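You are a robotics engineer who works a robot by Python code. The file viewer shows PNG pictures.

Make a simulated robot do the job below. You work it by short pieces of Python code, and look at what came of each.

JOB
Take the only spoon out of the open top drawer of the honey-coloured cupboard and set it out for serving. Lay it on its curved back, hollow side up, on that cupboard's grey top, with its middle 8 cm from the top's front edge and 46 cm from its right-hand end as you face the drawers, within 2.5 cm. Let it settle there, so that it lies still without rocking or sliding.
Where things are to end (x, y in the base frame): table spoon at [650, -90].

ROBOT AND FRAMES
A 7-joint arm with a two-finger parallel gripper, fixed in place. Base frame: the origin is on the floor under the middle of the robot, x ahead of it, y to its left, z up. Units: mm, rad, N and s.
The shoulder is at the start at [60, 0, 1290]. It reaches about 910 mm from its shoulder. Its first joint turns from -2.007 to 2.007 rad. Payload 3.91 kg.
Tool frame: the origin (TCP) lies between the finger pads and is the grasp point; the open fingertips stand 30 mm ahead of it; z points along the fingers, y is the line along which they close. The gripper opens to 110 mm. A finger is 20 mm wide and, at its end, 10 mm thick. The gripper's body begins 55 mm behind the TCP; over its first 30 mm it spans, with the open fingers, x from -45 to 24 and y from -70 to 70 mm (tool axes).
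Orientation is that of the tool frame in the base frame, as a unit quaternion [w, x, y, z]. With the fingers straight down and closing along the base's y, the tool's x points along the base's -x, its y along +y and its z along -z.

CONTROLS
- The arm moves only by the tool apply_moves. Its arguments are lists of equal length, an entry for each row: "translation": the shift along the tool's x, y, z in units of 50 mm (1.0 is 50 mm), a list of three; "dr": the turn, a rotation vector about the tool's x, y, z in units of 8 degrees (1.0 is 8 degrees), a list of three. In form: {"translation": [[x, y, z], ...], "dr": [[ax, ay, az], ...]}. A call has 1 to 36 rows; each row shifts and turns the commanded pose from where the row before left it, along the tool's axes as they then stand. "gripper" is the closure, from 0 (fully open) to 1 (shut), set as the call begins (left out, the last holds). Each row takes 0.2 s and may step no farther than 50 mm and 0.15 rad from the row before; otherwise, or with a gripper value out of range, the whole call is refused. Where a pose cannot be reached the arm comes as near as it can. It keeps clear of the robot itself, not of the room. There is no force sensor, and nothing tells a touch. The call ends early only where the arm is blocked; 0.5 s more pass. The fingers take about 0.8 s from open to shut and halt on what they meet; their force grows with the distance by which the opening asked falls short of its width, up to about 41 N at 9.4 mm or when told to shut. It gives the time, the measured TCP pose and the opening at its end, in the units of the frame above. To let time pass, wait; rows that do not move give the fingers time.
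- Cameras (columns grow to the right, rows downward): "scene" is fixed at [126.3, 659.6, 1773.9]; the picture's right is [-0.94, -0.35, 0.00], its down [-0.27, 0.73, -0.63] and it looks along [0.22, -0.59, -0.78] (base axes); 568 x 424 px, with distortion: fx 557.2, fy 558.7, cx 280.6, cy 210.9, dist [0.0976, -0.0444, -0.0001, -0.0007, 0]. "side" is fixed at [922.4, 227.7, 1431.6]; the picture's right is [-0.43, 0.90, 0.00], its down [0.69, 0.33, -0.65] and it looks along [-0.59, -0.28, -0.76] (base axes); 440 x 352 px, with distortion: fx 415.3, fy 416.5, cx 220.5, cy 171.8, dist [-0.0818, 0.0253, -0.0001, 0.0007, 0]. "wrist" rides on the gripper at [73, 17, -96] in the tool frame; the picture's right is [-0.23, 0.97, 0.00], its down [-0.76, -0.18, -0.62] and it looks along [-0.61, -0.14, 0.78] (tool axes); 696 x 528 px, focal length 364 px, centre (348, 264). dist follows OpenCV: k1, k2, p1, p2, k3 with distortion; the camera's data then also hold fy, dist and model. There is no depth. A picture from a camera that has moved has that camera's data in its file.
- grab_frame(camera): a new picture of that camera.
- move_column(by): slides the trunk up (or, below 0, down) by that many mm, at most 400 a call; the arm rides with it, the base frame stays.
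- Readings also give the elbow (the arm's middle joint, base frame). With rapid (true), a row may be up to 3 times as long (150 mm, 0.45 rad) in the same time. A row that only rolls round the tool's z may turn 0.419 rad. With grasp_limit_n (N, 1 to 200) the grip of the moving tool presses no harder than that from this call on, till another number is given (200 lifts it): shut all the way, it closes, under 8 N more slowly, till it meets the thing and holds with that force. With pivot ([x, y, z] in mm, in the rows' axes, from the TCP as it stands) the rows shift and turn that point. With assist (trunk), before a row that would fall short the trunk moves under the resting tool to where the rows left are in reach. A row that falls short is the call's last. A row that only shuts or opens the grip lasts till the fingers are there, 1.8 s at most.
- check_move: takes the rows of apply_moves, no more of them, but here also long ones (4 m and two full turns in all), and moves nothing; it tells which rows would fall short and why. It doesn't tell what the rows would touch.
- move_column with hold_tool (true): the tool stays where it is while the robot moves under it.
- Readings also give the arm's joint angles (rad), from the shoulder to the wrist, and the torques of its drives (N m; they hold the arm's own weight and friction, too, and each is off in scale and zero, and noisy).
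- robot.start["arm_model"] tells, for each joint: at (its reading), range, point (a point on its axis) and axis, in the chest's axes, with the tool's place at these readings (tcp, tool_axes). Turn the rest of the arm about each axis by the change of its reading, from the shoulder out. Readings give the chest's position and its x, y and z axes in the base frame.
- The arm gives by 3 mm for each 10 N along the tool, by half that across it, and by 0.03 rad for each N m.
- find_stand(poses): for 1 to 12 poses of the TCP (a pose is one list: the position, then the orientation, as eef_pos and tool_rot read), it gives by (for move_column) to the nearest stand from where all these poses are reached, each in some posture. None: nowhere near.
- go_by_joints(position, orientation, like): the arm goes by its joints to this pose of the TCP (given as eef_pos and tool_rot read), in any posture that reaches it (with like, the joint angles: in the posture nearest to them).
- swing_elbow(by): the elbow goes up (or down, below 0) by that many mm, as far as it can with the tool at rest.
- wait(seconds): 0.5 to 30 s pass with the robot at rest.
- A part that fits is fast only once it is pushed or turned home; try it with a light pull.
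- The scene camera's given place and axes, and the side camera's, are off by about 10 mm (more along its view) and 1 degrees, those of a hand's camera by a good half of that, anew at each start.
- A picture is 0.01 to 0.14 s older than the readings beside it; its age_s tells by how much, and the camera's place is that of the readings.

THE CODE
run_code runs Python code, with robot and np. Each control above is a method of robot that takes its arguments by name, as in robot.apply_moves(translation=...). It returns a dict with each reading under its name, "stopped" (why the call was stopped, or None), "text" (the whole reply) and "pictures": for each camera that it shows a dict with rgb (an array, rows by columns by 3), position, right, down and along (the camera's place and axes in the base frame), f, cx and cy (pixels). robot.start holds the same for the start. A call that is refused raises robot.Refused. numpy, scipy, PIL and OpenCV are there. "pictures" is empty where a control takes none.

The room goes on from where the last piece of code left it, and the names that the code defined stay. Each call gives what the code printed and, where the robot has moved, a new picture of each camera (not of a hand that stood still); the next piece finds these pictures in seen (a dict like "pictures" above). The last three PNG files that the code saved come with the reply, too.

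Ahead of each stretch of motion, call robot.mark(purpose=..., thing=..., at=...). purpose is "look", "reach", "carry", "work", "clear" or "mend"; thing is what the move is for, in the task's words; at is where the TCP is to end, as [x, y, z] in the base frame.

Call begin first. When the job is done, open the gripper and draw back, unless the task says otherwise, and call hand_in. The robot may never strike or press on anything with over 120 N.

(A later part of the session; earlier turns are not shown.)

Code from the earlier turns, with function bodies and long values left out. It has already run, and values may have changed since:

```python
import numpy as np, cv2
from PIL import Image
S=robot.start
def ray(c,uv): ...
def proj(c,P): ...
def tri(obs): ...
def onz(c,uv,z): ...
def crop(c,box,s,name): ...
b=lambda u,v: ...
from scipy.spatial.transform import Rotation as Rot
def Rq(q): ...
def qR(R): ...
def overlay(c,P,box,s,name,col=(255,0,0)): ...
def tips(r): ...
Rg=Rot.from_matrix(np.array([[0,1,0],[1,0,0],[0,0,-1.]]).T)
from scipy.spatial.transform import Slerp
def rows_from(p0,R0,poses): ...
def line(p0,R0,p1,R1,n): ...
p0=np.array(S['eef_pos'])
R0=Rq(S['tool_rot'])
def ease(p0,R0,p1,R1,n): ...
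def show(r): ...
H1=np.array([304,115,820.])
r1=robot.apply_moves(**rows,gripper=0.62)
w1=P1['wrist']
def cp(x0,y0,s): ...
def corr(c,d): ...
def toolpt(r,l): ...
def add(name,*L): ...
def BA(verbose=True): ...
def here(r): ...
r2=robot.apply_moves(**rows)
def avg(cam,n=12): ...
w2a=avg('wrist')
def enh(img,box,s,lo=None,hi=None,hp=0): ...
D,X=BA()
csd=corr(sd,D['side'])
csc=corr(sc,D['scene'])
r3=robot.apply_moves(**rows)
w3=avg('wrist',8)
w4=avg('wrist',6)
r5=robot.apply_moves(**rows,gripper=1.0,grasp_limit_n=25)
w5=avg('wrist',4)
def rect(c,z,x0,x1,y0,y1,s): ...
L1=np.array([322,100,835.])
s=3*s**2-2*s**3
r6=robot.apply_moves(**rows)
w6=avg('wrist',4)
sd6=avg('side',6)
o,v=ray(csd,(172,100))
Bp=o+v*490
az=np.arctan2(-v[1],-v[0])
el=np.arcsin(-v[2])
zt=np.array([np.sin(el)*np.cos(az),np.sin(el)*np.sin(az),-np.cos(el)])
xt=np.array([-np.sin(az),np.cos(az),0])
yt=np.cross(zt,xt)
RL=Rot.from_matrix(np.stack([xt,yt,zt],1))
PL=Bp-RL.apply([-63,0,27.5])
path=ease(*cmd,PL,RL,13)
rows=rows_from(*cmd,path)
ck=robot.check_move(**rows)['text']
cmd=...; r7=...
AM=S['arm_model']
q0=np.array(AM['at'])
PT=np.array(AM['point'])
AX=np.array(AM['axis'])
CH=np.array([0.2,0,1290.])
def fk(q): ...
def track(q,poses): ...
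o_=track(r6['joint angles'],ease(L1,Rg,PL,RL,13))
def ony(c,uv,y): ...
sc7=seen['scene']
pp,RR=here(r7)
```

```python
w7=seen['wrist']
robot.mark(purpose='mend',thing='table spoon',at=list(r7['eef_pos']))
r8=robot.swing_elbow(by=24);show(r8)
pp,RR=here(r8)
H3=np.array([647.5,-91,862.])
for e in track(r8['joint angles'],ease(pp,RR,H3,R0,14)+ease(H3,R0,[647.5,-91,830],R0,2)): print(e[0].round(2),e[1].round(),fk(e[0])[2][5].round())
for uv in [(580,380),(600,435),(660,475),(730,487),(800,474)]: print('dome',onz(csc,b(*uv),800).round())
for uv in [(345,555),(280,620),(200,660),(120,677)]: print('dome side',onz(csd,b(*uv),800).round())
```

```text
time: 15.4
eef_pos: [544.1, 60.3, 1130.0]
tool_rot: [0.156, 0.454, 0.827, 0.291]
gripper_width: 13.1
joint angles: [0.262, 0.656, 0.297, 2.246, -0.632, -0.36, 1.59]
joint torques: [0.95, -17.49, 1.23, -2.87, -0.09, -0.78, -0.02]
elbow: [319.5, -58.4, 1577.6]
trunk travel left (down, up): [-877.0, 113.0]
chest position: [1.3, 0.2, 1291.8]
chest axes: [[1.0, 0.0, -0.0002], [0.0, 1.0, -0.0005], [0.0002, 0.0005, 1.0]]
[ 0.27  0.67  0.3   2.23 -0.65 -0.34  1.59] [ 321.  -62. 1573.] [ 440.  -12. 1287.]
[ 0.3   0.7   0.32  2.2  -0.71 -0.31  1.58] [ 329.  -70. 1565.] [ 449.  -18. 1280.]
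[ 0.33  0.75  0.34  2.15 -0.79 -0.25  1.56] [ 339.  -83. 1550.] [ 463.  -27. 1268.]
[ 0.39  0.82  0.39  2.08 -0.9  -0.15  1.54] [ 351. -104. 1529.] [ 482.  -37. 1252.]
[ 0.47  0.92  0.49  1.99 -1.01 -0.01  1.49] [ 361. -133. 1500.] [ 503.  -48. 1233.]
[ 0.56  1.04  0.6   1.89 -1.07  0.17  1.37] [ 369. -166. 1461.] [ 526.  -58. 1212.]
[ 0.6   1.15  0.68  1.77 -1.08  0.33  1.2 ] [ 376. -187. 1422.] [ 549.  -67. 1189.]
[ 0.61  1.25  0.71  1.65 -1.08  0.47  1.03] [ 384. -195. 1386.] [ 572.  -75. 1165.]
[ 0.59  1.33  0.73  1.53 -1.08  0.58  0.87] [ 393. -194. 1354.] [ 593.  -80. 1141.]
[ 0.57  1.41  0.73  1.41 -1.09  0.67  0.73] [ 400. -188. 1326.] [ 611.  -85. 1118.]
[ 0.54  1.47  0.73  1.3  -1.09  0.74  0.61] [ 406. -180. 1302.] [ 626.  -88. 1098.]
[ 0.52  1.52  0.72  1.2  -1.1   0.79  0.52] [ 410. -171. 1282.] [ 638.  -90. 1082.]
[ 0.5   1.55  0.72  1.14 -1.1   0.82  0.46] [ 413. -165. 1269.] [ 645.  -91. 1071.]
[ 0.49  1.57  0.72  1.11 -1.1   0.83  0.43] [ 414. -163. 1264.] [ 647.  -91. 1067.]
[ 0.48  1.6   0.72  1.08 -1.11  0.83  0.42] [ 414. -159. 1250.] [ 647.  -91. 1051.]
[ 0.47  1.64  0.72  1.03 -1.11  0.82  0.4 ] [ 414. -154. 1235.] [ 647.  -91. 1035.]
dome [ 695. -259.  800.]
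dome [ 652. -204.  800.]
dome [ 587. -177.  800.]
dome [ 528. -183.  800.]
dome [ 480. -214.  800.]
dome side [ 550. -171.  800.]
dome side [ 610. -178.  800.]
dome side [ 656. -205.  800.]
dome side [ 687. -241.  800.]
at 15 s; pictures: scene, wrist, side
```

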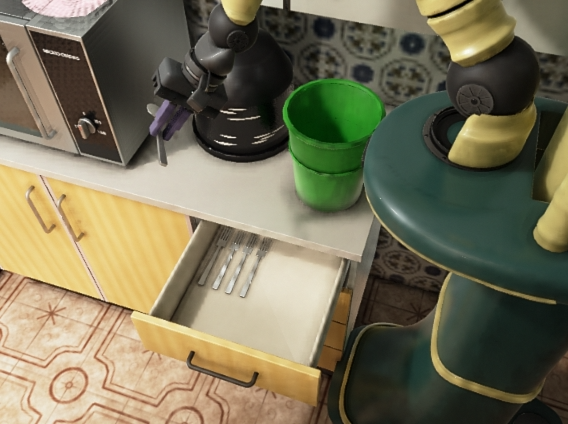

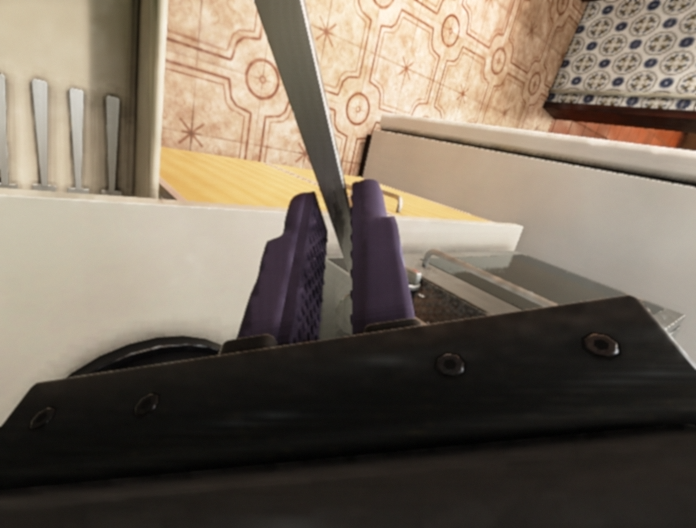

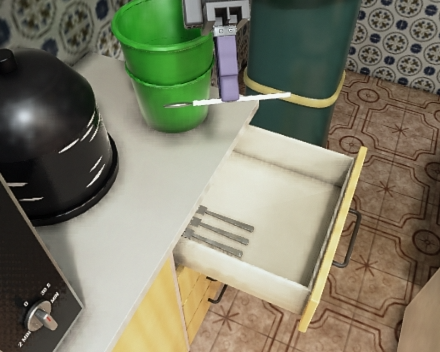

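```python
def track2(q,poses,p_,R_,sub=4,lam=1e-4):
    q=np.array(q,float);out=[]
    for P,Q in poses:
        for P2,Q2 in line(p_,R_,P,Q,sub):
          for it in range(2):
            p,R,pts,axs=fk(q)
            e=np.r_[(P2-p)/1000,(Q2*R.inv()).as_rotvec()]
            J=np.vstack([np.cross(axs,(p-pts)/1000).T,axs.T])
            q=q+J.T@np.linalg.solve(J@J.T+lam*np.eye(6),e)
        p_,R_=P,Q
        out.append((q.copy(),fk(q)[2][3]))
    return out
def curved(pa,Ra,pb,Rb,n,dp,dw):
    s=Slerp([0,1],Rot.concatenate([Ra,Rb]));t=np.arange(1,n+1)/n;t=np.clip(3*t**2-2*t**3,0,1)
    return [(pa+(pb-pa)*a+4*a*(1-a)*np.array(dp),Rot.from_rotvec(4*a*(1-a)*np.array(dw))*s(a)) for a in t]
q8=np.array(r8['joint angles'])
for dp in ([0,0,0],[0,40,0],[0,80,0],[40,60,0],[0,60,-50]):
  for dw in ([0,0,0],[-.15,0,0],[.15,0,0],[.3,0,0],[0,.2,0],[0,-.2,0],[0,0,-.3],[0,0,.3]):
    o_=track2(q8,curved(pp,RR,H3,R0,14,dp,dw),pp,RR,2);E=np.array([e[1] for e in o_])
    print(dp,dw,E[:,1].min().round(),E[-1].round(),o_[-1][0].round(2))
```

```text
[0, 0, 0] [0, 0, 0] -197.0 [ 413. -164. 1262.] [ 0.5   1.57  0.73  1.11 -1.12  0.84  0.44]
[0, 0, 0] [-0.15, 0, 0] -153.0 [ 419. -152. 1274.] [ 0.46  1.54  0.63  1.11 -0.99  0.78  0.39]
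[0, 0, 0] [0.15, 0, 0] -252.0 [ 407. -175. 1250.] [ 0.54  1.61  0.84  1.11 -1.23  0.9   0.47]
[0, 0, 0] [0.3, 0, 0] -290.0 [ 401. -183. 1237.] [ 0.57  1.65  0.93  1.11 -1.33  0.96  0.5 ]
[0, 0, 0] [0, 0.2, 0] -204.0 [ 411. -167. 1259.] [ 0.51  1.58  0.76  1.11 -1.15  0.86  0.45]
[0, 0, 0] [0, -0.2, 0] -183.0 [ 414. -162. 1265.] [ 0.49  1.56  0.71  1.11 -1.09  0.83  0.43]
[0, 0, 0] [0, 0, -0.3] -166.0 [ 418. -154. 1272.] [ 0.46  1.54  0.65  1.11 -1.01  0.79  0.4 ]
[0, 0, 0] [0, 0, 0.3] -239.0 [ 408. -173. 1252.] [ 0.53  1.6   0.82  1.11 -1.21  0.89  0.47]
[0, 40, 0] [0, 0, 0] -168.0 [ 415. -160. 1266.] [ 0.48  1.56  0.7   1.11 -1.07  0.82  0.42]
[0, 40, 0] [-0.15, 0, 0] -147.0 [ 421. -147. 1277.] [ 0.44  1.53  0.59  1.11 -0.94  0.76  0.37]
[0, 40, 0] [0.15, 0, 0] -219.0 [ 409. -171. 1254.] [ 0.53  1.6   0.8   1.11 -1.2   0.88  0.46]
[0, 40, 0] [0.3, 0, 0] -266.0 [ 402. -181. 1241.] [ 0.56  1.64  0.9   1.11 -1.31  0.95  0.49]
[0, 40, 0] [0, 0.2, 0] -174.0 [ 413. -164. 1263.] [ 0.5   1.57  0.73  1.11 -1.11  0.84  0.44]
[0, 40, 0] [0, -0.2, 0] -163.0 [ 417. -157. 1269.] [ 0.47  1.55  0.67  1.11 -1.04  0.81  0.41]
[0, 40, 0] [0, 0, -0.3] -150.0 [ 420. -149. 1275.] [ 0.45  1.53  0.61  1.11 -0.97  0.77  0.38]
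[0, 40, 0] [0, 0, 0.3] -206.0 [ 410. -170. 1256.] [ 0.52  1.59  0.79  1.11 -1.18  0.87  0.46]
[0, 80, 0] [0, 0, 0] -156.0 [ 417. -156. 1270.] [ 0.47  1.55  0.66  1.11 -1.03  0.8   0.41]
[0, 80, 0] [-0.15, 0, 0] -143.0 [ 423. -143. 1280.] [ 0.43  1.52  0.56  1.11 -0.9   0.75  0.36]
[0, 80, 0] [0.15, 0, 0] -188.0 [ 411. -168. 1258.] [ 0.51  1.58  0.77  1.11 -1.16  0.86  0.45]
[0, 80, 0] [0.3, 0, 0] -234.0 [ 404. -178. 1245.] [ 0.55  1.63  0.88  1.11 -1.28  0.93  0.48]
[0, 80, 0] [0, 0.2, 0] -161.0 [ 415. -161. 1266.] [ 0.49  1.56  0.7   1.11 -1.08  0.82  0.43]
[0, 80, 0] [0, -0.2, 0] -153.0 [ 419. -152. 1273.] [ 0.46  1.54  0.63  1.11 -0.99  0.78  0.39]
[0, 80, 0] [0, 0, -0.3] -145.0 [ 422. -145. 1278.] [ 0.43  1.52  0.58  1.11 -0.92  0.75  0.36]
[0, 80, 0] [0, 0, 0.3] -170.0 [ 412. -166. 1260.] [ 0.51  1.58  0.75  1.11 -1.14  0.85  0.45]
[40, 60, 0] [0, 0, 0] -160.0 [ 415. -160. 1266.] [ 0.48  1.56  0.7   1.11 -1.07  0.82  0.42]
[40, 60, 0] [-0.15, 0, 0] -148.0 [ 421. -148. 1277.] [ 0.44  1.53  0.6   1.11 -0.95  0.77  0.38]
[40, 60, 0] [0.15, 0, 0] -196.0 [ 409. -171. 1255.] [ 0.52  1.59  0.8   1.11 -1.19  0.88  0.46]
[40, 60, 0] [0.3, 0, 0] -238.0 [ 403. -180. 1242.] [ 0.56  1.63  0.89  1.11 -1.3   0.94  0.49]
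[40, 60, 0] [0, 0.2, 0] -163.0 [ 413. -163. 1263.] [ 0.5   1.57  0.73  1.11 -1.11  0.84  0.44]
[40, 60, 0] [0, -0.2, 0] -157.0 [ 417. -156. 1270.] [ 0.47  1.55  0.67  1.11 -1.04  0.8   0.41]
[40, 60, 0] [0, 0, -0.3] -148.0 [ 421. -148. 1276.] [ 0.44  1.53  0.6   1.11 -0.95  0.77  0.38]
[40, 60, 0] [0, 0, 0.3] -188.0 [ 410. -170. 1256.] [ 0.52  1.59  0.79  1.11 -1.18  0.87  0.46]
[0, 60, -50] [0, 0, 0] -157.0 [ 417. -157. 1269.] [ 0.48  1.55  0.67  1.11 -1.04  0.81  0.41]
[0, 60, -50] [-0.15, 0, 0] -144.0 [ 423. -144. 1279.] [ 0.43  1.52  0.57  1.11 -0.91  0.75  0.36]
[0, 60, -50] [0.15, 0, 0] -197.0 [ 410. -170. 1256.] [ 0.52  1.59  0.79  1.11 -1.18  0.87  0.46]
[0, 60, -50] [0.3, 0, 0] -247.0 [ 402. -181. 1241.] [ 0.56  1.64  0.9   1.11 -1.3   0.95  0.49]
[0, 60, -50] [0, 0.2, 0] -161.0 [ 415. -161. 1266.] [ 0.49  1.56  0.71  1.11 -1.08  0.82  0.43]
[0, 60, -50] [0, -0.2, 0] -156.0 [ 417. -155. 1271.] [ 0.47  1.55  0.66  1.11 -1.03  0.8   0.41]
[0, 60, -50] [0, 0, -0.3] -147.0 [ 421. -147. 1277.] [ 0.44  1.52  0.59  1.11 -0.94  0.76  0.37]
[0, 60, -50] [0, 0, 0.3] -179.0 [ 412. -167. 1260.] [ 0.51  1.58  0.76  1.11 -1.14  0.86  0.45]
at 15 s; pictures: none, as the robot has not moved
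```

```python
def ik(q,P,Q,fix=None):
    q=np.array(q,float)
    for it in range(100):
        p,R,pts,axs=fk(q);e=np.r_[(P-p)/1000,(Q*R.inv()).as_rotvec()]
        J=np.vstack([np.cross(axs,(p-pts)/1000).T,axs.T])
        if fix is not None: J[:,fix]=0
        q=q+0.4*np.linalg.pinv(J)@e
    return q
H3=np.array([647.5,-88,885.])
for q3 in (0,-0.15,-0.3):
    qt=ik([0.1,1.35,q3,1.2,0,0.55,0.1],H3,R0,2);print('q3',q3,qt.round(3))
    for a in np.linspace(0,1,9):
        p,R,pts,_=fk(q8+(qt-q8)*a)
        print('  tcp',p.round(),'elbow',pts[3].round(),'bowl',(p+R.apply([-81,0,30])).round(),'end',(p+R.apply([74,0,30])).round())
    print('  down',[e[1].round() for e in track2(qt,ease(H3,R0,[647.5,-91,830],R0,2)+ease([647.5,-91,830],R0,[640,-40,980],R0,2),H3,R0)])
```

```text
q3 0 [ 0.149  1.38   0.     1.167 -0.     0.595 -0.148]
  tcp [ 545.   61. 1130.] elbow [ 319.  -58. 1576.] bowl [ 604.    3. 1106.] end [ 520.  134. 1107.]
  tcp [ 576.   32. 1098.] elbow [ 344.  -62. 1551.] bowl [ 639.  -25. 1083.] end [ 548.   98. 1065.]
  tcp [ 601.    4. 1066.] elbow [ 366.  -64. 1523.] bowl [ 668.  -50. 1056.] end [ 566.   63. 1025.]
  tcp [ 620.  -22. 1034.] elbow [ 386.  -66. 1494.] bowl [ 691.  -70. 1026.] end [577.  29. 988.]
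  tcp [ 633.  -44. 1002.] elbow [ 404.  -66. 1463.] bowl [708. -86. 993.] end [583.  -3. 955.]
  tcp [642. -62. 970.] elbow [ 418.  -65. 1430.] bowl [720. -96. 958.] end [583. -31. 926.]
  tcp [646. -75. 940.] elbow [ 430.  -63. 1397.] bowl [727. -99. 923.] end [581. -54. 900.]
  tcp [648. -84. 912.] elbow [ 439.  -61. 1362.] bowl [730. -97. 888.] end [577. -73. 876.]
  tcp [647. -88. 885.] elbow [ 444.  -58. 1327.] bowl [728. -88. 855.] end [573. -88. 855.]
  down [array([ 446.,  -59., 1301.]), array([ 445.,  -60., 1273.]), array([ 443.,  -42., 1350.]), array([ 429.,  -24., 1416.])]
q3 -0.15 [ 0.071  1.386 -0.15   1.167  0.26   0.607 -0.314]
  tcp [ 545.   61. 1130.] elbow [ 319.  -58. 1576.] bowl [ 604.    3. 1106.] end [ 520.  134. 1107.]
  tcp [ 576.   26. 1096.] elbow [ 344.  -60. 1551.] bowl [ 638.  -33. 1081.] end [ 548.   92. 1062.]
  tcp [ 599.   -7. 1062.] elbow [ 368.  -60. 1523.] bowl [ 664.  -63. 1052.] end [ 566.   52. 1020.]
  tcp [ 616.  -36. 1028.] elbow [ 388.  -58. 1493.] bowl [ 685.  -87. 1020.] end [575.  15. 982.]
  tcp [627. -59. 996.] elbow [ 406.  -55. 1461.] bowl [ 700. -104.  987.] end [577. -18. 949.]
  tcp [635. -76. 966.] elbow [ 421.  -51. 1429.] bowl [ 712. -113.  953.] end [577. -44. 921.]
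  tcp [640. -87. 937.] elbow [ 433.  -46. 1395.] bowl [ 720. -114.  918.] end [575. -65. 897.]
  tcp [644. -91. 910.] elbow [ 442.  -40. 1360.] bowl [ 726. -106.  885.] end [573. -79. 875.]
  tcp [648. -88. 885.] elbow [ 447.  -33. 1325.] bowl [728. -88. 855.] end [574. -88. 855.]
  down [array([ 448.,  -35., 1299.]), array([ 448.,  -38., 1271.]), array([ 445.,  -17., 1348.]), array([ 430.,    4., 1414.])]
q3 -0.3 [-0.006  1.403 -0.3    1.167  0.508  0.643 -0.465]
  tcp [ 545.   61. 1130.] elbow [ 319.  -58. 1576.] bowl [ 604.    3. 1106.] end [ 520.  134. 1107.]
  tcp [ 575.   20. 1092.] elbow [ 346.  -58. 1550.] bowl [ 636.  -40. 1077.] end [ 548.   86. 1058.]
  tcp [ 596.  -18. 1056.] elbow [ 370.  -56. 1521.] bowl [ 659.  -76. 1046.] end [ 563.   41. 1013.]
  tcp [ 609.  -50. 1021.] elbow [ 391.  -51. 1490.] bowl [ 676. -104. 1013.] end [569.   1. 975.]
  tcp [618. -75. 989.] elbow [ 409.  -45. 1458.] bowl [ 689. -123.  979.] end [569. -33. 943.]
  tcp [625. -91. 960.] elbow [ 424.  -37. 1425.] bowl [ 700. -132.  945.] end [567. -58. 916.]
  tcp [632. -99. 933.] elbow [ 436.  -29. 1390.] bowl [ 710. -129.  912.] end [566. -75. 894.]
  tcp [639. -98. 908.] elbow [ 444.  -19. 1355.] bowl [ 720. -115.  882.] end [568. -85. 874.]
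  tcp [648. -88. 885.] elbow [ 449.   -9. 1320.] bowl [728. -88. 855.] end [574. -88. 855.]
  down [array([ 450.,  -12., 1294.]), array([ 449.,  -16., 1266.]), array([ 447.,    8., 1343.]), array([ 431.,   32., 1407.])]
at 15 s; pictures: none, as the robot has not moved
```

```python
H3=np.array([647.5,-89,882.])
qt=ik([0.1,1.35,-0.1,1.2,0,0.55,0.1],H3,R0,2)
robot.mark(purpose='carry',thing='table spoon',at=H3.tolist())
r9=robot.go_by_joints(position=H3.tolist(),orientation=[0,0,1,0],like=qt.tolist());show(r9)
```

```text
time: 17.1
eef_pos: [580.1, 25.9, 1091.8]
tool_rot: [0.128, 0.431, 0.855, 0.258]
gripper_width: 13.1
joint angles: [0.464, 0.827, 0.482, 2.053, -0.707, -0.117, 1.456]
joint torques: [4.97, -18.88, 2.67, -3.76, -0.17, -0.8, -0.15]
elbow: [343.5, -121.9, 1530.4]
trunk travel left (down, up): [-877.0, 113.0]
chest position: [0.4, 1.8, 1290.9]
chest axes: [[1.0, 0.0, -0.0005], [0.0, 1.0, -0.0015], [0.0005, 0.0015, 1.0]]
stopped: the arm was blocked; the commanded pose is now the measured one
at 17 s; pictures: scene, wrist, side
```

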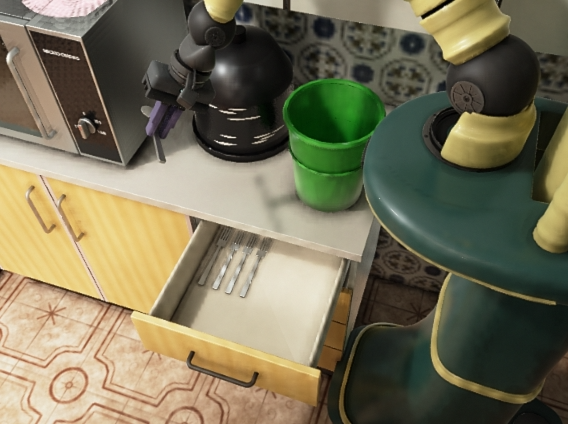

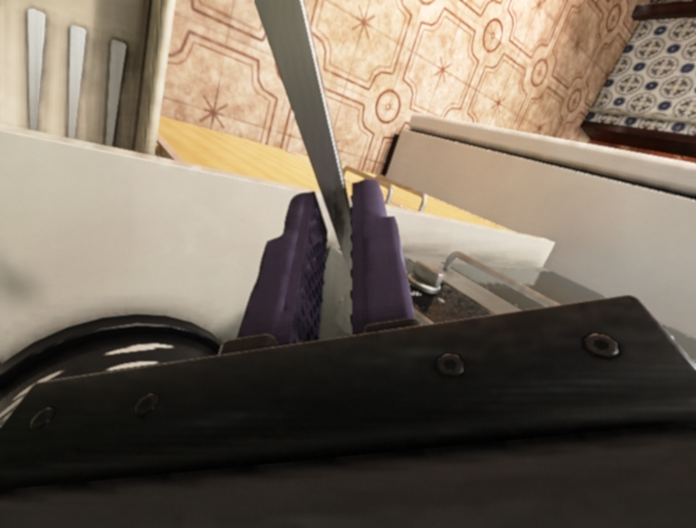

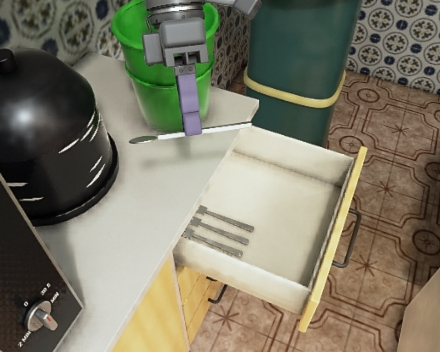

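```python
ps=[fk(q8+(qt-q8)*a)[:2] for a in np.linspace(0.02,0.2,10)]
for (P,Q),e in zip(ps,track2(q8,ps,*fk(q8)[:2])): print(P.round(),e[0].round(2),e[1].round())
from scipy.optimize import minimize
q9=np.array(r9['joint angles']);pa,Ra=fk(q9)[:2]
# fast kinematics
AXn=AX/np.linalg.norm(AX,axis=1)[:,None]
Ks=[np.array([[0,-a[2],a[1]],[a[2],0,-a[0]],[-a[1],a[0],0]]) for a in AXn];K2=[k@k for k in Ks];TA=np.array(AM['tool_axes']).T;TC=np.array(AM['tcp'])
def fkf(q):
    R=np.eye(3);t=np.zeros(3);pts=np.zeros((7,3));axs=np.zeros((7,3))
    for i in range(7):
        pts[i]=R@PT[i]+t;axs[i]=R@AXn[i];d=q[i]-q0[i]
        Ri=np.eye(3)+np.sin(d)*Ks[i]+(1-np.cos(d))*K2[i];t=t+R@(PT[i]-Ri@PT[i]);R=R@Ri
    return R@TC+t+CH,R@TA,pts+CH,axs
def trackf(q,Ps,Ms,lam=1e-4):
    q=q.copy();E=[];Qs=[]
    for P,M in zip(Ps,Ms):
        p,R,pts,axs=fkf(q);A=M@R.T
        e=np.r_[(P-p)/1000,(A[2,1]-A[1,2])/2,(A[0,2]-A[2,0])/2,(A[1,0]-A[0,1])/2]
        J=np.vstack([np.cross(axs,(p-pts)/1000).T,axs.T]);E.append(pts[3]);Qs.append(q)
        q=q+J.T@np.linalg.solve(J@J.T+lam*np.eye(6),e)
    E.append(fkf(q)[2][3]);Qs.append(q);return np.array(E),np.array(Qs)
def bez(x,t,pa,Ra,pb,Rb):
    t=t[:,None];b1=3*t*(1-t)**2;b2=3*t*t*(1-t)
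    Ps=pa+(pb-pa)*t+b1*x[0:3]*200+b2*x[3:6]*200
    w=(Rb*Ra.inv()).as_rotvec()
    return Ps,Rot.from_rotvec(b1*x[6:9]+b2*x[9:12])*Rot.from_rotvec(w*t)*Ra
tt=np.linspace(0,1,41)[1:]
import time
for yaw in (0,-30):
    Rb=Rot.from_euler('z',yaw,degrees=True)*R0
    def cost(x):
        Ps,Rs=bez(x,tt,pa,Ra,H3,Rb);E,Qs=trackf(q9,Ps,Rs.as_matrix())
        lim=np.minimum(-70,E[0,1]+np.arange(len(E))*7)
        return np.sum(np.maximum(0,lim-E[:,1])**2)/400+np.sum(x**2)+np.sum(np.maximum(0,880-Ps[:,2])**2+np.maximum(0,Ps[:,0]-660)**2+np.maximum(0,-92-Ps[:,1])**2)/100
    t0=time.time();so=minimize(cost,np.zeros(12),method='L-BFGS-B',options=dict(maxiter=40))
    Ps,Rs=bez(so.x,tt,pa,Ra,H3,Rb);E,Qs=trackf(q9,Ps,Rs.as_matrix())
    print('yaw',yaw,so.fun,so.x.round(2),time.time()-t0)
    for i in range(3,40,4): print(Ps[i].round(),Rs[i].apply([0,0,1]).round(2),E[i+1].round(),Qs[i+1].round(2))
    if yaw==0: x_0=so.x
```

```text
[ 550.   56. 1125.] [ 0.25  0.67  0.28  2.22 -0.63 -0.35  1.57] [ 323.  -56. 1573.]
[ 556.   50. 1119.] [ 0.24  0.68  0.26  2.2  -0.63 -0.33  1.56] [ 328.  -54. 1569.]
[ 561.   45. 1114.] [ 0.22  0.7   0.24  2.18 -0.64 -0.32  1.54] [ 332.  -53. 1565.]
[ 566.   40. 1109.] [ 0.21  0.71  0.22  2.16 -0.64 -0.3   1.53] [ 336.  -51. 1561.]
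[ 571.   34. 1103.] [ 0.2   0.72  0.2   2.14 -0.64 -0.28  1.51] [ 340.  -50. 1557.]
[ 575.   29. 1098.] [ 0.19  0.74  0.19  2.12 -0.65 -0.27  1.5 ] [ 344.  -49. 1553.]
[ 580.   24. 1092.] [ 0.19  0.75  0.17  2.09 -0.66 -0.25  1.49] [ 348.  -48. 1549.]
[ 584.   19. 1087.] [ 0.18  0.77  0.16  2.07 -0.66 -0.23  1.48] [ 352.  -47. 1545.]
[ 588.   14. 1082.] [ 0.17  0.78  0.15  2.05 -0.67 -0.21  1.47] [ 356.  -47. 1540.]
[ 592.    9. 1076.] [ 0.17  0.8   0.14  2.03 -0.68 -0.2   1.46] [ 360.  -46. 1536.]
yaw 0 2.1735902031110848 [-0.26  0.07 -0.07  0.06  0.24 -0.02 -0.33 -0.9  -0.14 -0.91 -0.1  -0.37] 3.6895411014556885
[ 574.   18. 1067.] [ 0.58  0.21 -0.78] [ 367.  -30. 1530.] [ 0.1   0.81  0.05  2.17 -0.48 -0.51  1.24]
[ 575.   12. 1044.] [ 0.65  0.08 -0.75] [ 384.   28. 1506.] [-0.1   0.89 -0.14  2.19 -0.26 -0.68  1.05]
[ 580.    6. 1022.] [ 0.66 -0.05 -0.75] [ 392.   78. 1479.] [-0.26  0.97 -0.27  2.16 -0.08 -0.68  0.93]
[ 5.880e+02 -1.000e+00  1.001e+03] [ 0.61 -0.17 -0.77] [ 394.  119. 1453.] [-0.38  1.05 -0.37  2.08  0.05 -0.56  0.86]
[599.  -9. 980.] [ 0.52 -0.27 -0.81] [ 395.  146. 1427.] [-0.46  1.13 -0.45  1.96  0.11 -0.36  0.8 ]
[611. -19. 960.] [ 0.41 -0.33 -0.85] [ 402.  149. 1404.] [-0.46  1.19 -0.49  1.81  0.08 -0.14  0.76]
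[623. -31. 940.] [ 0.29 -0.34 -0.9 ] [ 417.  124. 1388.] [-0.38  1.23 -0.44  1.66  0.01  0.08  0.68]
[634. -46. 921.] [ 0.17 -0.29 -0.94] [ 434.   73. 1375.] [-0.22  1.26 -0.31  1.49 -0.08  0.27  0.54]
[642. -66. 902.] [ 0.07 -0.18 -0.98] [ 445.    3. 1356.] [-0.02  1.31 -0.12  1.33 -0.15  0.43  0.31]
[648. -89. 882.] [-0. -0. -1.] [ 441.  -77. 1324.] [ 0.21  1.39  0.11  1.16 -0.19  0.6  -0.03]
yaw -30 1.328076547303115 [-0.21  0.06 -0.07  0.02  0.18 -0.02 -0.29 -0.69 -0.13 -0.71 -0.09 -0.27] 3.3846335411071777
[ 576.   18. 1067.] [ 0.55  0.22 -0.81] [ 364.  -40. 1531.] [ 0.14  0.81  0.09  2.14 -0.51 -0.43  1.31]
[ 577.   10. 1044.] [ 0.6  0.1 -0.8] [ 381.   12. 1512.] [-0.05  0.87 -0.09  2.15 -0.31 -0.55  1.18]
[ 582.    3. 1022.] [ 0.6  -0.02 -0.8 ] [ 391.   55. 1489.] [-0.19  0.94 -0.21  2.12 -0.16 -0.56  1.11]
[ 590.   -5. 1001.] [ 0.56 -0.12 -0.82] [ 397.   87. 1466.] [-0.29  1.01 -0.3   2.05 -0.05 -0.47  1.07]
[600. -14. 981.] [ 0.48 -0.2  -0.85] [ 403.  107. 1443.] [-0.34  1.08 -0.36  1.94 -0.01 -0.31  1.05]
[610. -25. 961.] [ 0.39 -0.25 -0.89] [ 412.  107. 1422.] [-0.33  1.14 -0.38  1.81 -0.02 -0.13  1.03]
[621. -37. 941.] [ 0.28 -0.26 -0.92] [ 424.   84. 1403.] [-0.26  1.19 -0.33  1.67 -0.06  0.06  0.99]
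[632. -51. 921.] [ 0.17 -0.23 -0.96] [ 436.   42. 1384.] [-0.13  1.23 -0.22  1.51 -0.12  0.24  0.89]
[641. -69. 902.] [ 0.08 -0.14 -0.99] [ 444.  -14. 1360.] [ 0.03  1.3  -0.07  1.35 -0.16  0.42  0.73]
[648. -89. 882.] [-0.  0. -1.] [ 441.  -76. 1324.] [ 0.21  1.39  0.11  1.16 -0.18  0.6   0.49]
at 17 s; pictures: none, as the robot has not moved
```

```python
def sim(q,path,p_,R_,sub=6,lam=1e-4):
    Ps=[];Ms=[]
    for P,Q in path:
        for P2,Q2 in line(p_,R_,P,Q,sub): Ps.append(P2);Ms.append(Q2.as_matrix())
        p_,R_=P,Q
    E,Qs=trackf(np.array(q,float),Ps,Ms,lam);return E[::sub],Qs[::sub]
for ra,rb in [(S,r1),(r1,r2),(r2,r3),(r5,r6),(r6,r7),(r8,r9)]:
    A_=fk(ra['joint angles'])[:2];B_=fk(rb['joint angles'])[:2]
    E,Qs=sim(ra['joint angles'],line(*A_,*B_,10),*A_);print(E[-1].round(),rb['elbow'],(Qs[-1]-rb['joint angles']).round(3))
Rr=Rq(r9['tool_rot'])
for a in (.12,.14,.16): print(a,np.degrees((Rr*fk(q8+(qt-q8)*a)[1].inv()).as_rotvec()).round(1))
n=18;te=np.arange(1,n+1)/n;te=3*te**2-2*te**3
for sc_ in (0.85,1,1.15):
  for lam in (1e-5,1e-3,5e-3):
    Ps,Rs=bez(x_0*sc_,te,pa,Ra,H3,R0);E,Qs=sim(q9,list(zip(Ps,Rs)),pa,Ra,6,lam);print(sc_,lam,E[:,1].round().astype(int).tolist())
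```

```text
[ 448.   40. 1293.] [448.8, 36.4, 1291.6] [-0.006 -0.002 -0.005  0.    -0.007  0.004  0.011]
[ 437.   14. 1190.] [438.5, 17.7, 1192.4] [ 0.005  0.001  0.004  0.     0.005 -0.003 -0.01 ]
[ 427.   20. 1159.] [425.8, 19.7, 1159.4] [-0.002 -0.001 -0.002  0.    -0.002  0.001  0.005]
[ 448.   28. 1316.] [448.9, 23.6, 1315.2] [-0.007 -0.002 -0.007  0.    -0.009  0.005  0.014]
[ 317. -118. 1559.] [317.0, -119.7, 1559.0] [-0.005 -0.003 -0.007  0.    -0.015 -0.     0.017]
[ 344. -115. 1532.] [343.5, -121.9, 1530.4] [-0.028 -0.01  -0.038  0.    -0.143 -0.019  0.156]
0.12 [5.8 3.6 0.9]
0.14 [7.2 3.3 0.3]
0.16 [ 8.6  3.  -0.3]
0.85 1e-05 [-122, -114, -92, -62, -30, 3, 36, 68, 96, 112, 113, 96, 65, 28, -9, -42, -68, -85, -91]
0.85 0.001 [-122, -114, -92, -62, -30, 3, 36, 68, 96, 112, 113, 96, 66, 29, -9, -42, -68, -85, -91]
0.85 0.005 [-122, -115, -93, -63, -31, 2, 35, 68, 95, 112, 113, 96, 66, 29, -8, -42, -68, -85, -91]
1 1e-05 [-122, -112, -86, -52, -17, 18, 55, 91, 123, 145, 150, 136, 106, 67, 24, -15, -46, -67, -74]
1 0.001 [-122, -112, -86, -52, -18, 18, 55, 91, 123, 145, 150, 136, 106, 67, 25, -15, -46, -67, -74]
1 0.005 [-122, -113, -87, -53, -18, 17, 54, 91, 122, 144, 150, 136, 107, 67, 25, -14, -46, -67, -74]
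1.15 1e-05 [-122, -111, -80, -43, -6, 32, 72, 111, 145, 172, 183, 174, 145, 104, 58, 14, -22, -46, -55]
1.15 0.001 [-122, -111, -80, -43, -6, 32, 71, 110, 145, 172, 183, 174, 145, 104, 59, 14, -22, -46, -55]
1.15 0.005 [-122, -111, -82, -45, -7, 31, 71, 110, 145, 171, 183, 174, 145, 105, 59, 15, -22, -46, -55]
at 17 s; pictures: none, as the robot has not moved
```

```python
pm,Rm=here(r9)
Ps,Rs=bez(x_0*1.1,te,pm,Rm,H3,R0);path=list(zip(Ps,Rs))
E,Qs=sim(q9,path,pm,Rm)
loc=np.array([[-81,0,30],[74,0,30],[-63,17,30],[-63,-17,30],[-45,-55,-55],[24,-55,-55],[24,55,-55],[-45,55,-55],[95,17,-96]],float)
allp=np.array([P+Q.apply(loc) for P,Q in path]).reshape(-1,3)
dd=np.hypot(allp[:,0]-575,allp[:,1]+295).min()-125
print('elbow y',E[:,1].round(),'max x',allp[:,0].max(),'min z',allp[:,2].min(),'dome gap',dd)
rows=rows_from(pm,Rm,path);ms=np.linalg.norm(rows['translation'],axis=1).max(),np.linalg.norm(rows['dr'],axis=1).max();print(ms)
ck=robot.check_move(**rows)['text'];print(ck)
if ck.startswith('every') and ms[1]<1.07 and allp[:,0].max()<750 and dd>15 and allp[:,2].min()>835 and E[3:,1].min()>-75:
    robot.mark(purpose='carry',thing='table spoon',at=H3.tolist())
    r10=robot.apply_moves(**rows);show(r10);cmd=(H3,R0)
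```

```text
elbow y [-122. -111.  -81.  -45.   -9.   29.   68.  106.  140.  165.  173.  162.
  132.   91.   47.    4.  -31.  -54.  -62.] max x 728.5 min z 852.0 dome gap 33.59776164876982
(np.float64(0.4224405335427551), np.float64(1.0156259570710184))
every row is in reach
time: 21.1
eef_pos: [650.0, -90.7, 885.1]
tool_rot: [0.001, -0.003, 1.0, -0.002]
gripper_width: 0.0
joint angles: [0.161, 1.388, 0.016, 1.154, -0.031, 0.597, -0.136]
joint torques: [0.99, -24.64, -0.23, -4.54, -0.18, 0.07, -0.1]
elbow: [445.0, -61.4, 1326.3]
joints allow a turn about the tool's z of: [3.84, -3.491]
trunk travel left (down, up): [-877.0, 113.0]
chest position: [-0.5, -0.2, 1292.0]
chest axes: [[1.0, 0.0, -0.0003], [0.0, 1.0, 0.0001], [0.0003, -0.0001, 1.0]]
at 21 s; pictures: scene, wrist, side
```

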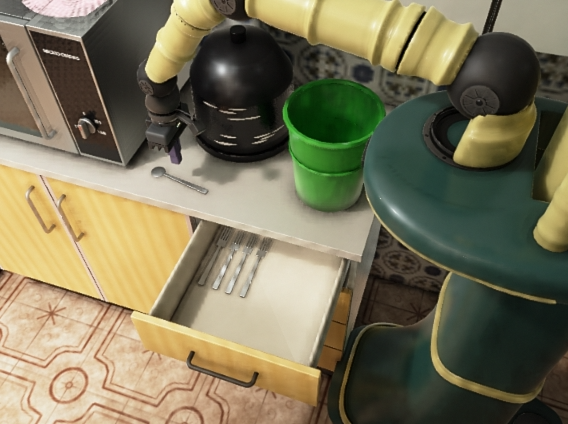

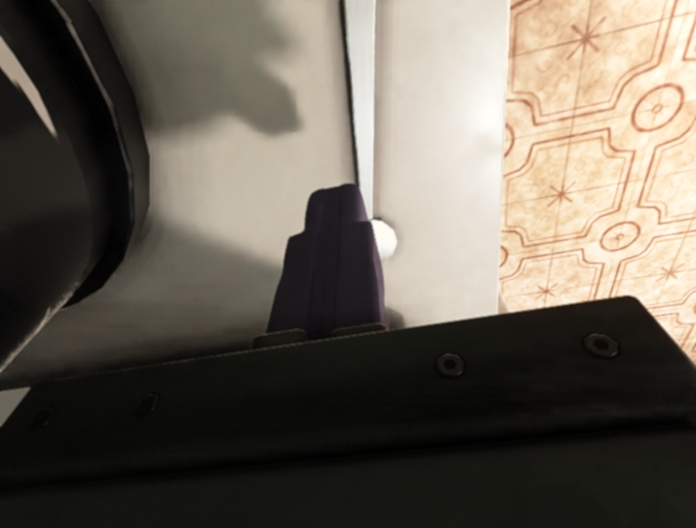

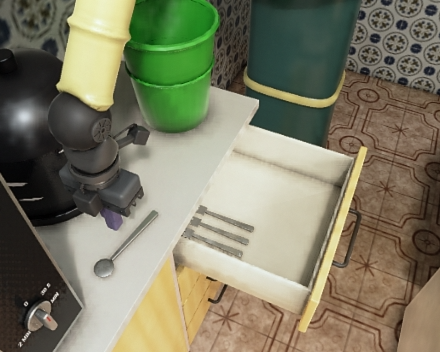

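```python
w10=avg('wrist',10);sd10=avg('side',10);sc10=avg('scene',10)
def cropf(c,box,s,name):
    im=Image.fromarray(np.clip(c['f32'],0,255).round().astype(np.uint8)).crop(box);im.resize((im.width*s,im.height*s),Image.BICUBIC).save(name)
cropf(w10,(290,0,530,280),5,'a.png');cropf(sd10,(85,200,175,290),12,'b.png');cropf(sc10,(140,155,220,205),16,'c.png')
```

```text
wrist noise 5.0027585
side noise 0.70644724
scene noise 0.7059261
at 21 s; pictures: a.png, b.png, c.png
```

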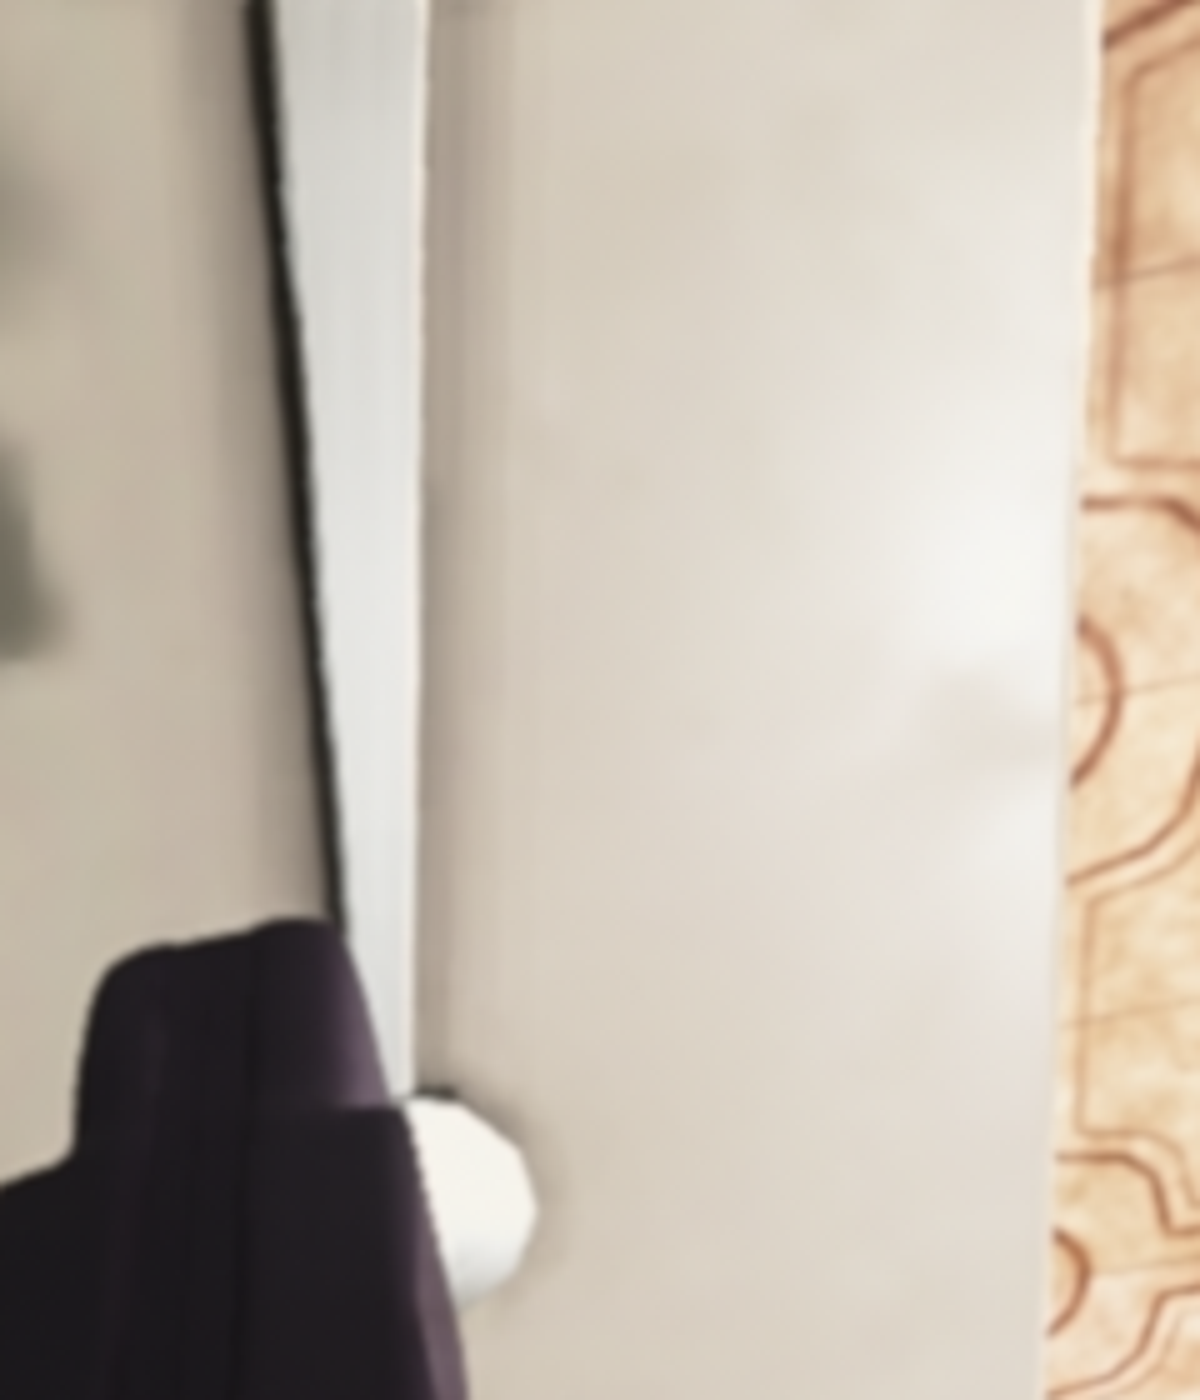

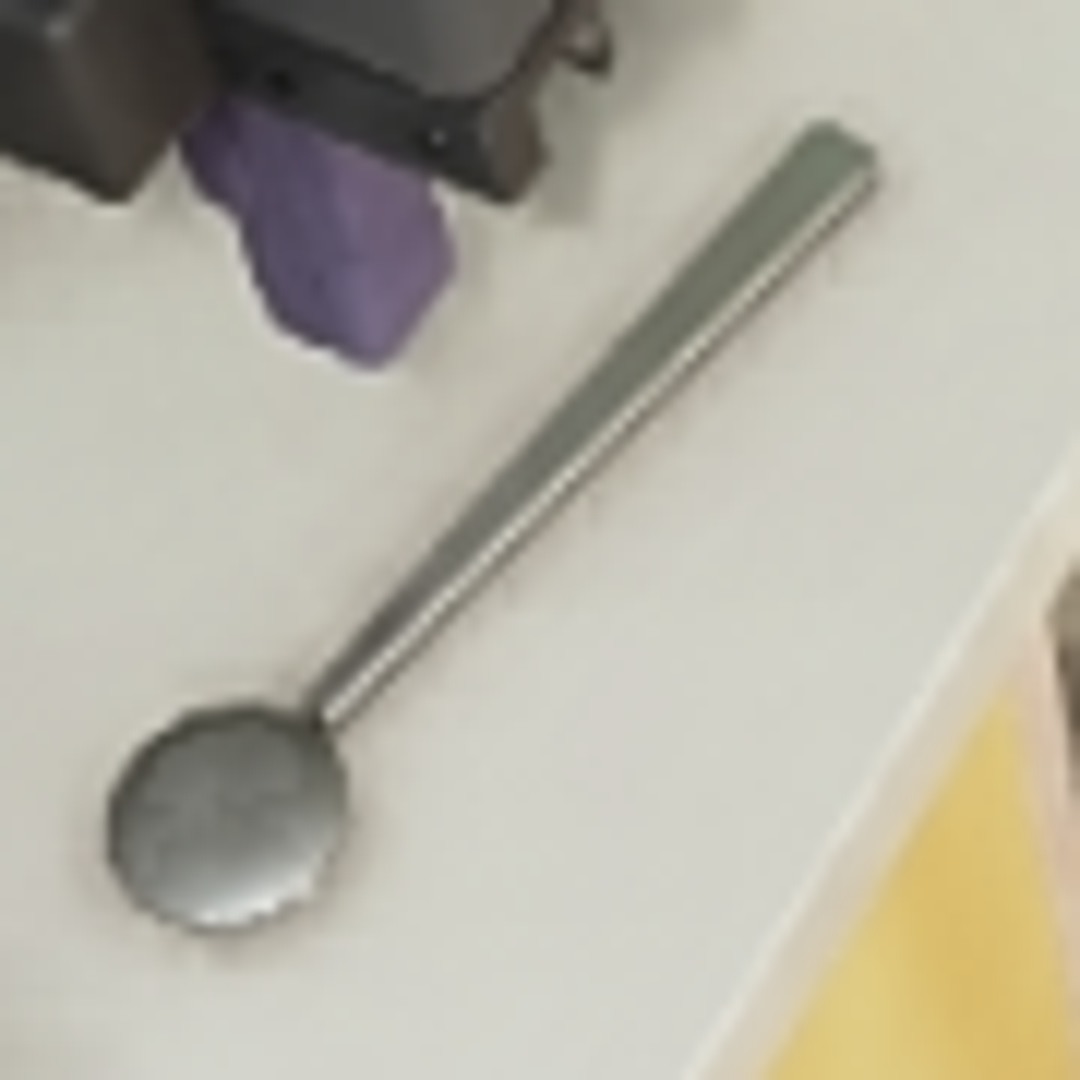

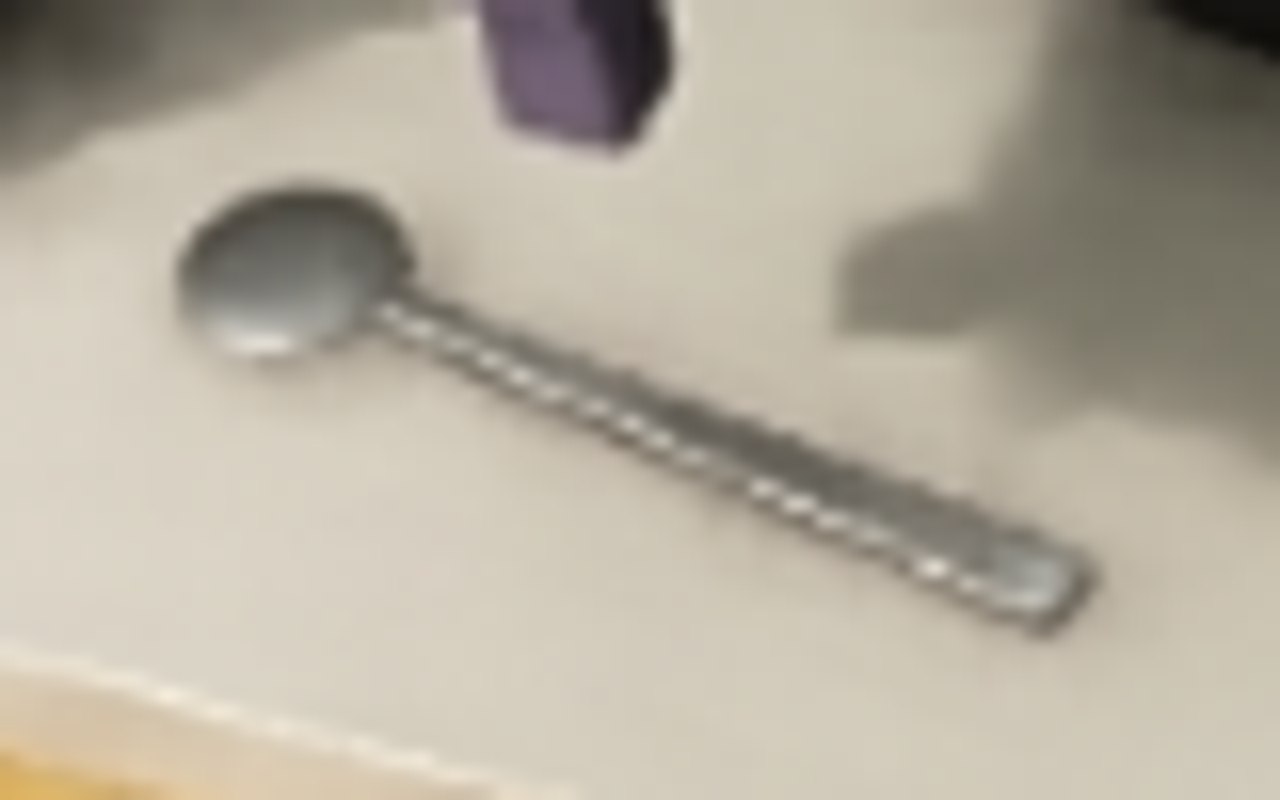

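```python
Bs=cp(85,200,12);As=cp(140,155,16);Wn=cp(290,0,5)
cw10=corr(w10,D['wrist'])
Eend=tri([(csd,Bs(850,138)),(csc,As(1068,585))]);Bw=tri([(csd,Bs(228,818)),(csc,As(296,272))])
print(Eend,Bw)
u_=(Bw[0]-Eend[0]);u_[2]=0;u_/=np.linalg.norm(u_);mid=(Eend[0]+Bw[0]+17*u_)/2;print('mid',mid,'yaw',np.degrees(np.arctan2(u_[1],u_[0])))
for z in(800,803,806):print(z,'handle',onz(cw10,Wn(350,0),z).round(1),onz(cw10,Wn(382,900),z).round(1),'bowl side',onz(cw10,Wn(538,1208),z).round(1),'edge',onz(cw10,Wn(1100,50),z).round(1),onz(cw10,Wn(1046,1350),z).round(1))
def strip(c,e,u,z,s=8,L=(-5,160),Wd=12):
    n=np.array([u[1],-u[0],0.]);a=np.arange(L[0],L[1],1/s);w=np.arange(-Wd,Wd,1/s)
    WW,AA=np.meshgrid(w,a);P=np.array([e[0],e[1],z])+AA[...,None]*u+WW[...,None]*n
    uv=proj(c,P.reshape(-1,3)).astype(np.float32);img=c.get('f32',c['rgb']).astype(np.float32)
    return cv2.remap(img,uv[:,0].reshape(AA.shape),uv[:,1].reshape(AA.shape),cv2.INTER_CUBIC)
e0=np.array([302.6,165,651.6]);u0=np.array([0.008,-1,0])
st=[strip(corr(c,D['wrist']),e0,u0,651.5) for c in (w1,w2a,w3,w4,w5)]
st.append(strip(corr(w6,D['wrist']),e0+np.array(r6['eef_pos'])-r5['eef_pos'],u0,651.5+r6['eef_pos'][2]-r5['eef_pos'][2]))
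st.append(strip(cw10,Eend[0],u_,805.5))
Image.fromarray(np.clip(np.hstack(st),0,255).astype(np.uint8)).save('a.png')
def hp(im):
    g=np.log(np.maximum(im.mean(2),1));g=cv2.GaussianBlur(g,(0,0),sigmaX=1,sigmaY=5);return np.clip(128+(g-cv2.GaussianBlur(g,(0,0),5))*12000,0,255).astype(np.uint8)
Image.fromarray(np.hstack([hp(s_) for s_ in st])).save('b.png')
```

```text
(array([571.86759161, -65.70889747, 805.11246796]), [np.float64(0.36742613760300863), np.float64(0.36742613760298287)]) (array([706.28446245, -87.19552991, 802.04665958]), [np.float64(0.7010992962528357), np.float64(0.7010992962528468)])
mid [647.46946779 -77.79391117 803.57956377] yaw -9.081936629097372
800 handle [588.8 -68.6 800. ] [665.1 -80.2 800. ] bowl side [708.4 -69.2 800. ] edge [604.9 -10.4 800. ] [744.7  -8.8 800. ]
803 handle [588.6 -68.6 803. ] [663.6 -80.  803. ] bowl side [706.2 -69.3 803. ] edge [604.4 -11.4 803. ] [741.8  -9.9 803. ]
806 handle [588.5 -68.7 806. ] [662.2 -79.9 806. ] bowl side [704.  -69.3 806. ] edge [604.  -12.5 806. ] [739.  -10.9 806. ]
at 21 s; pictures: a.png, b.png
```

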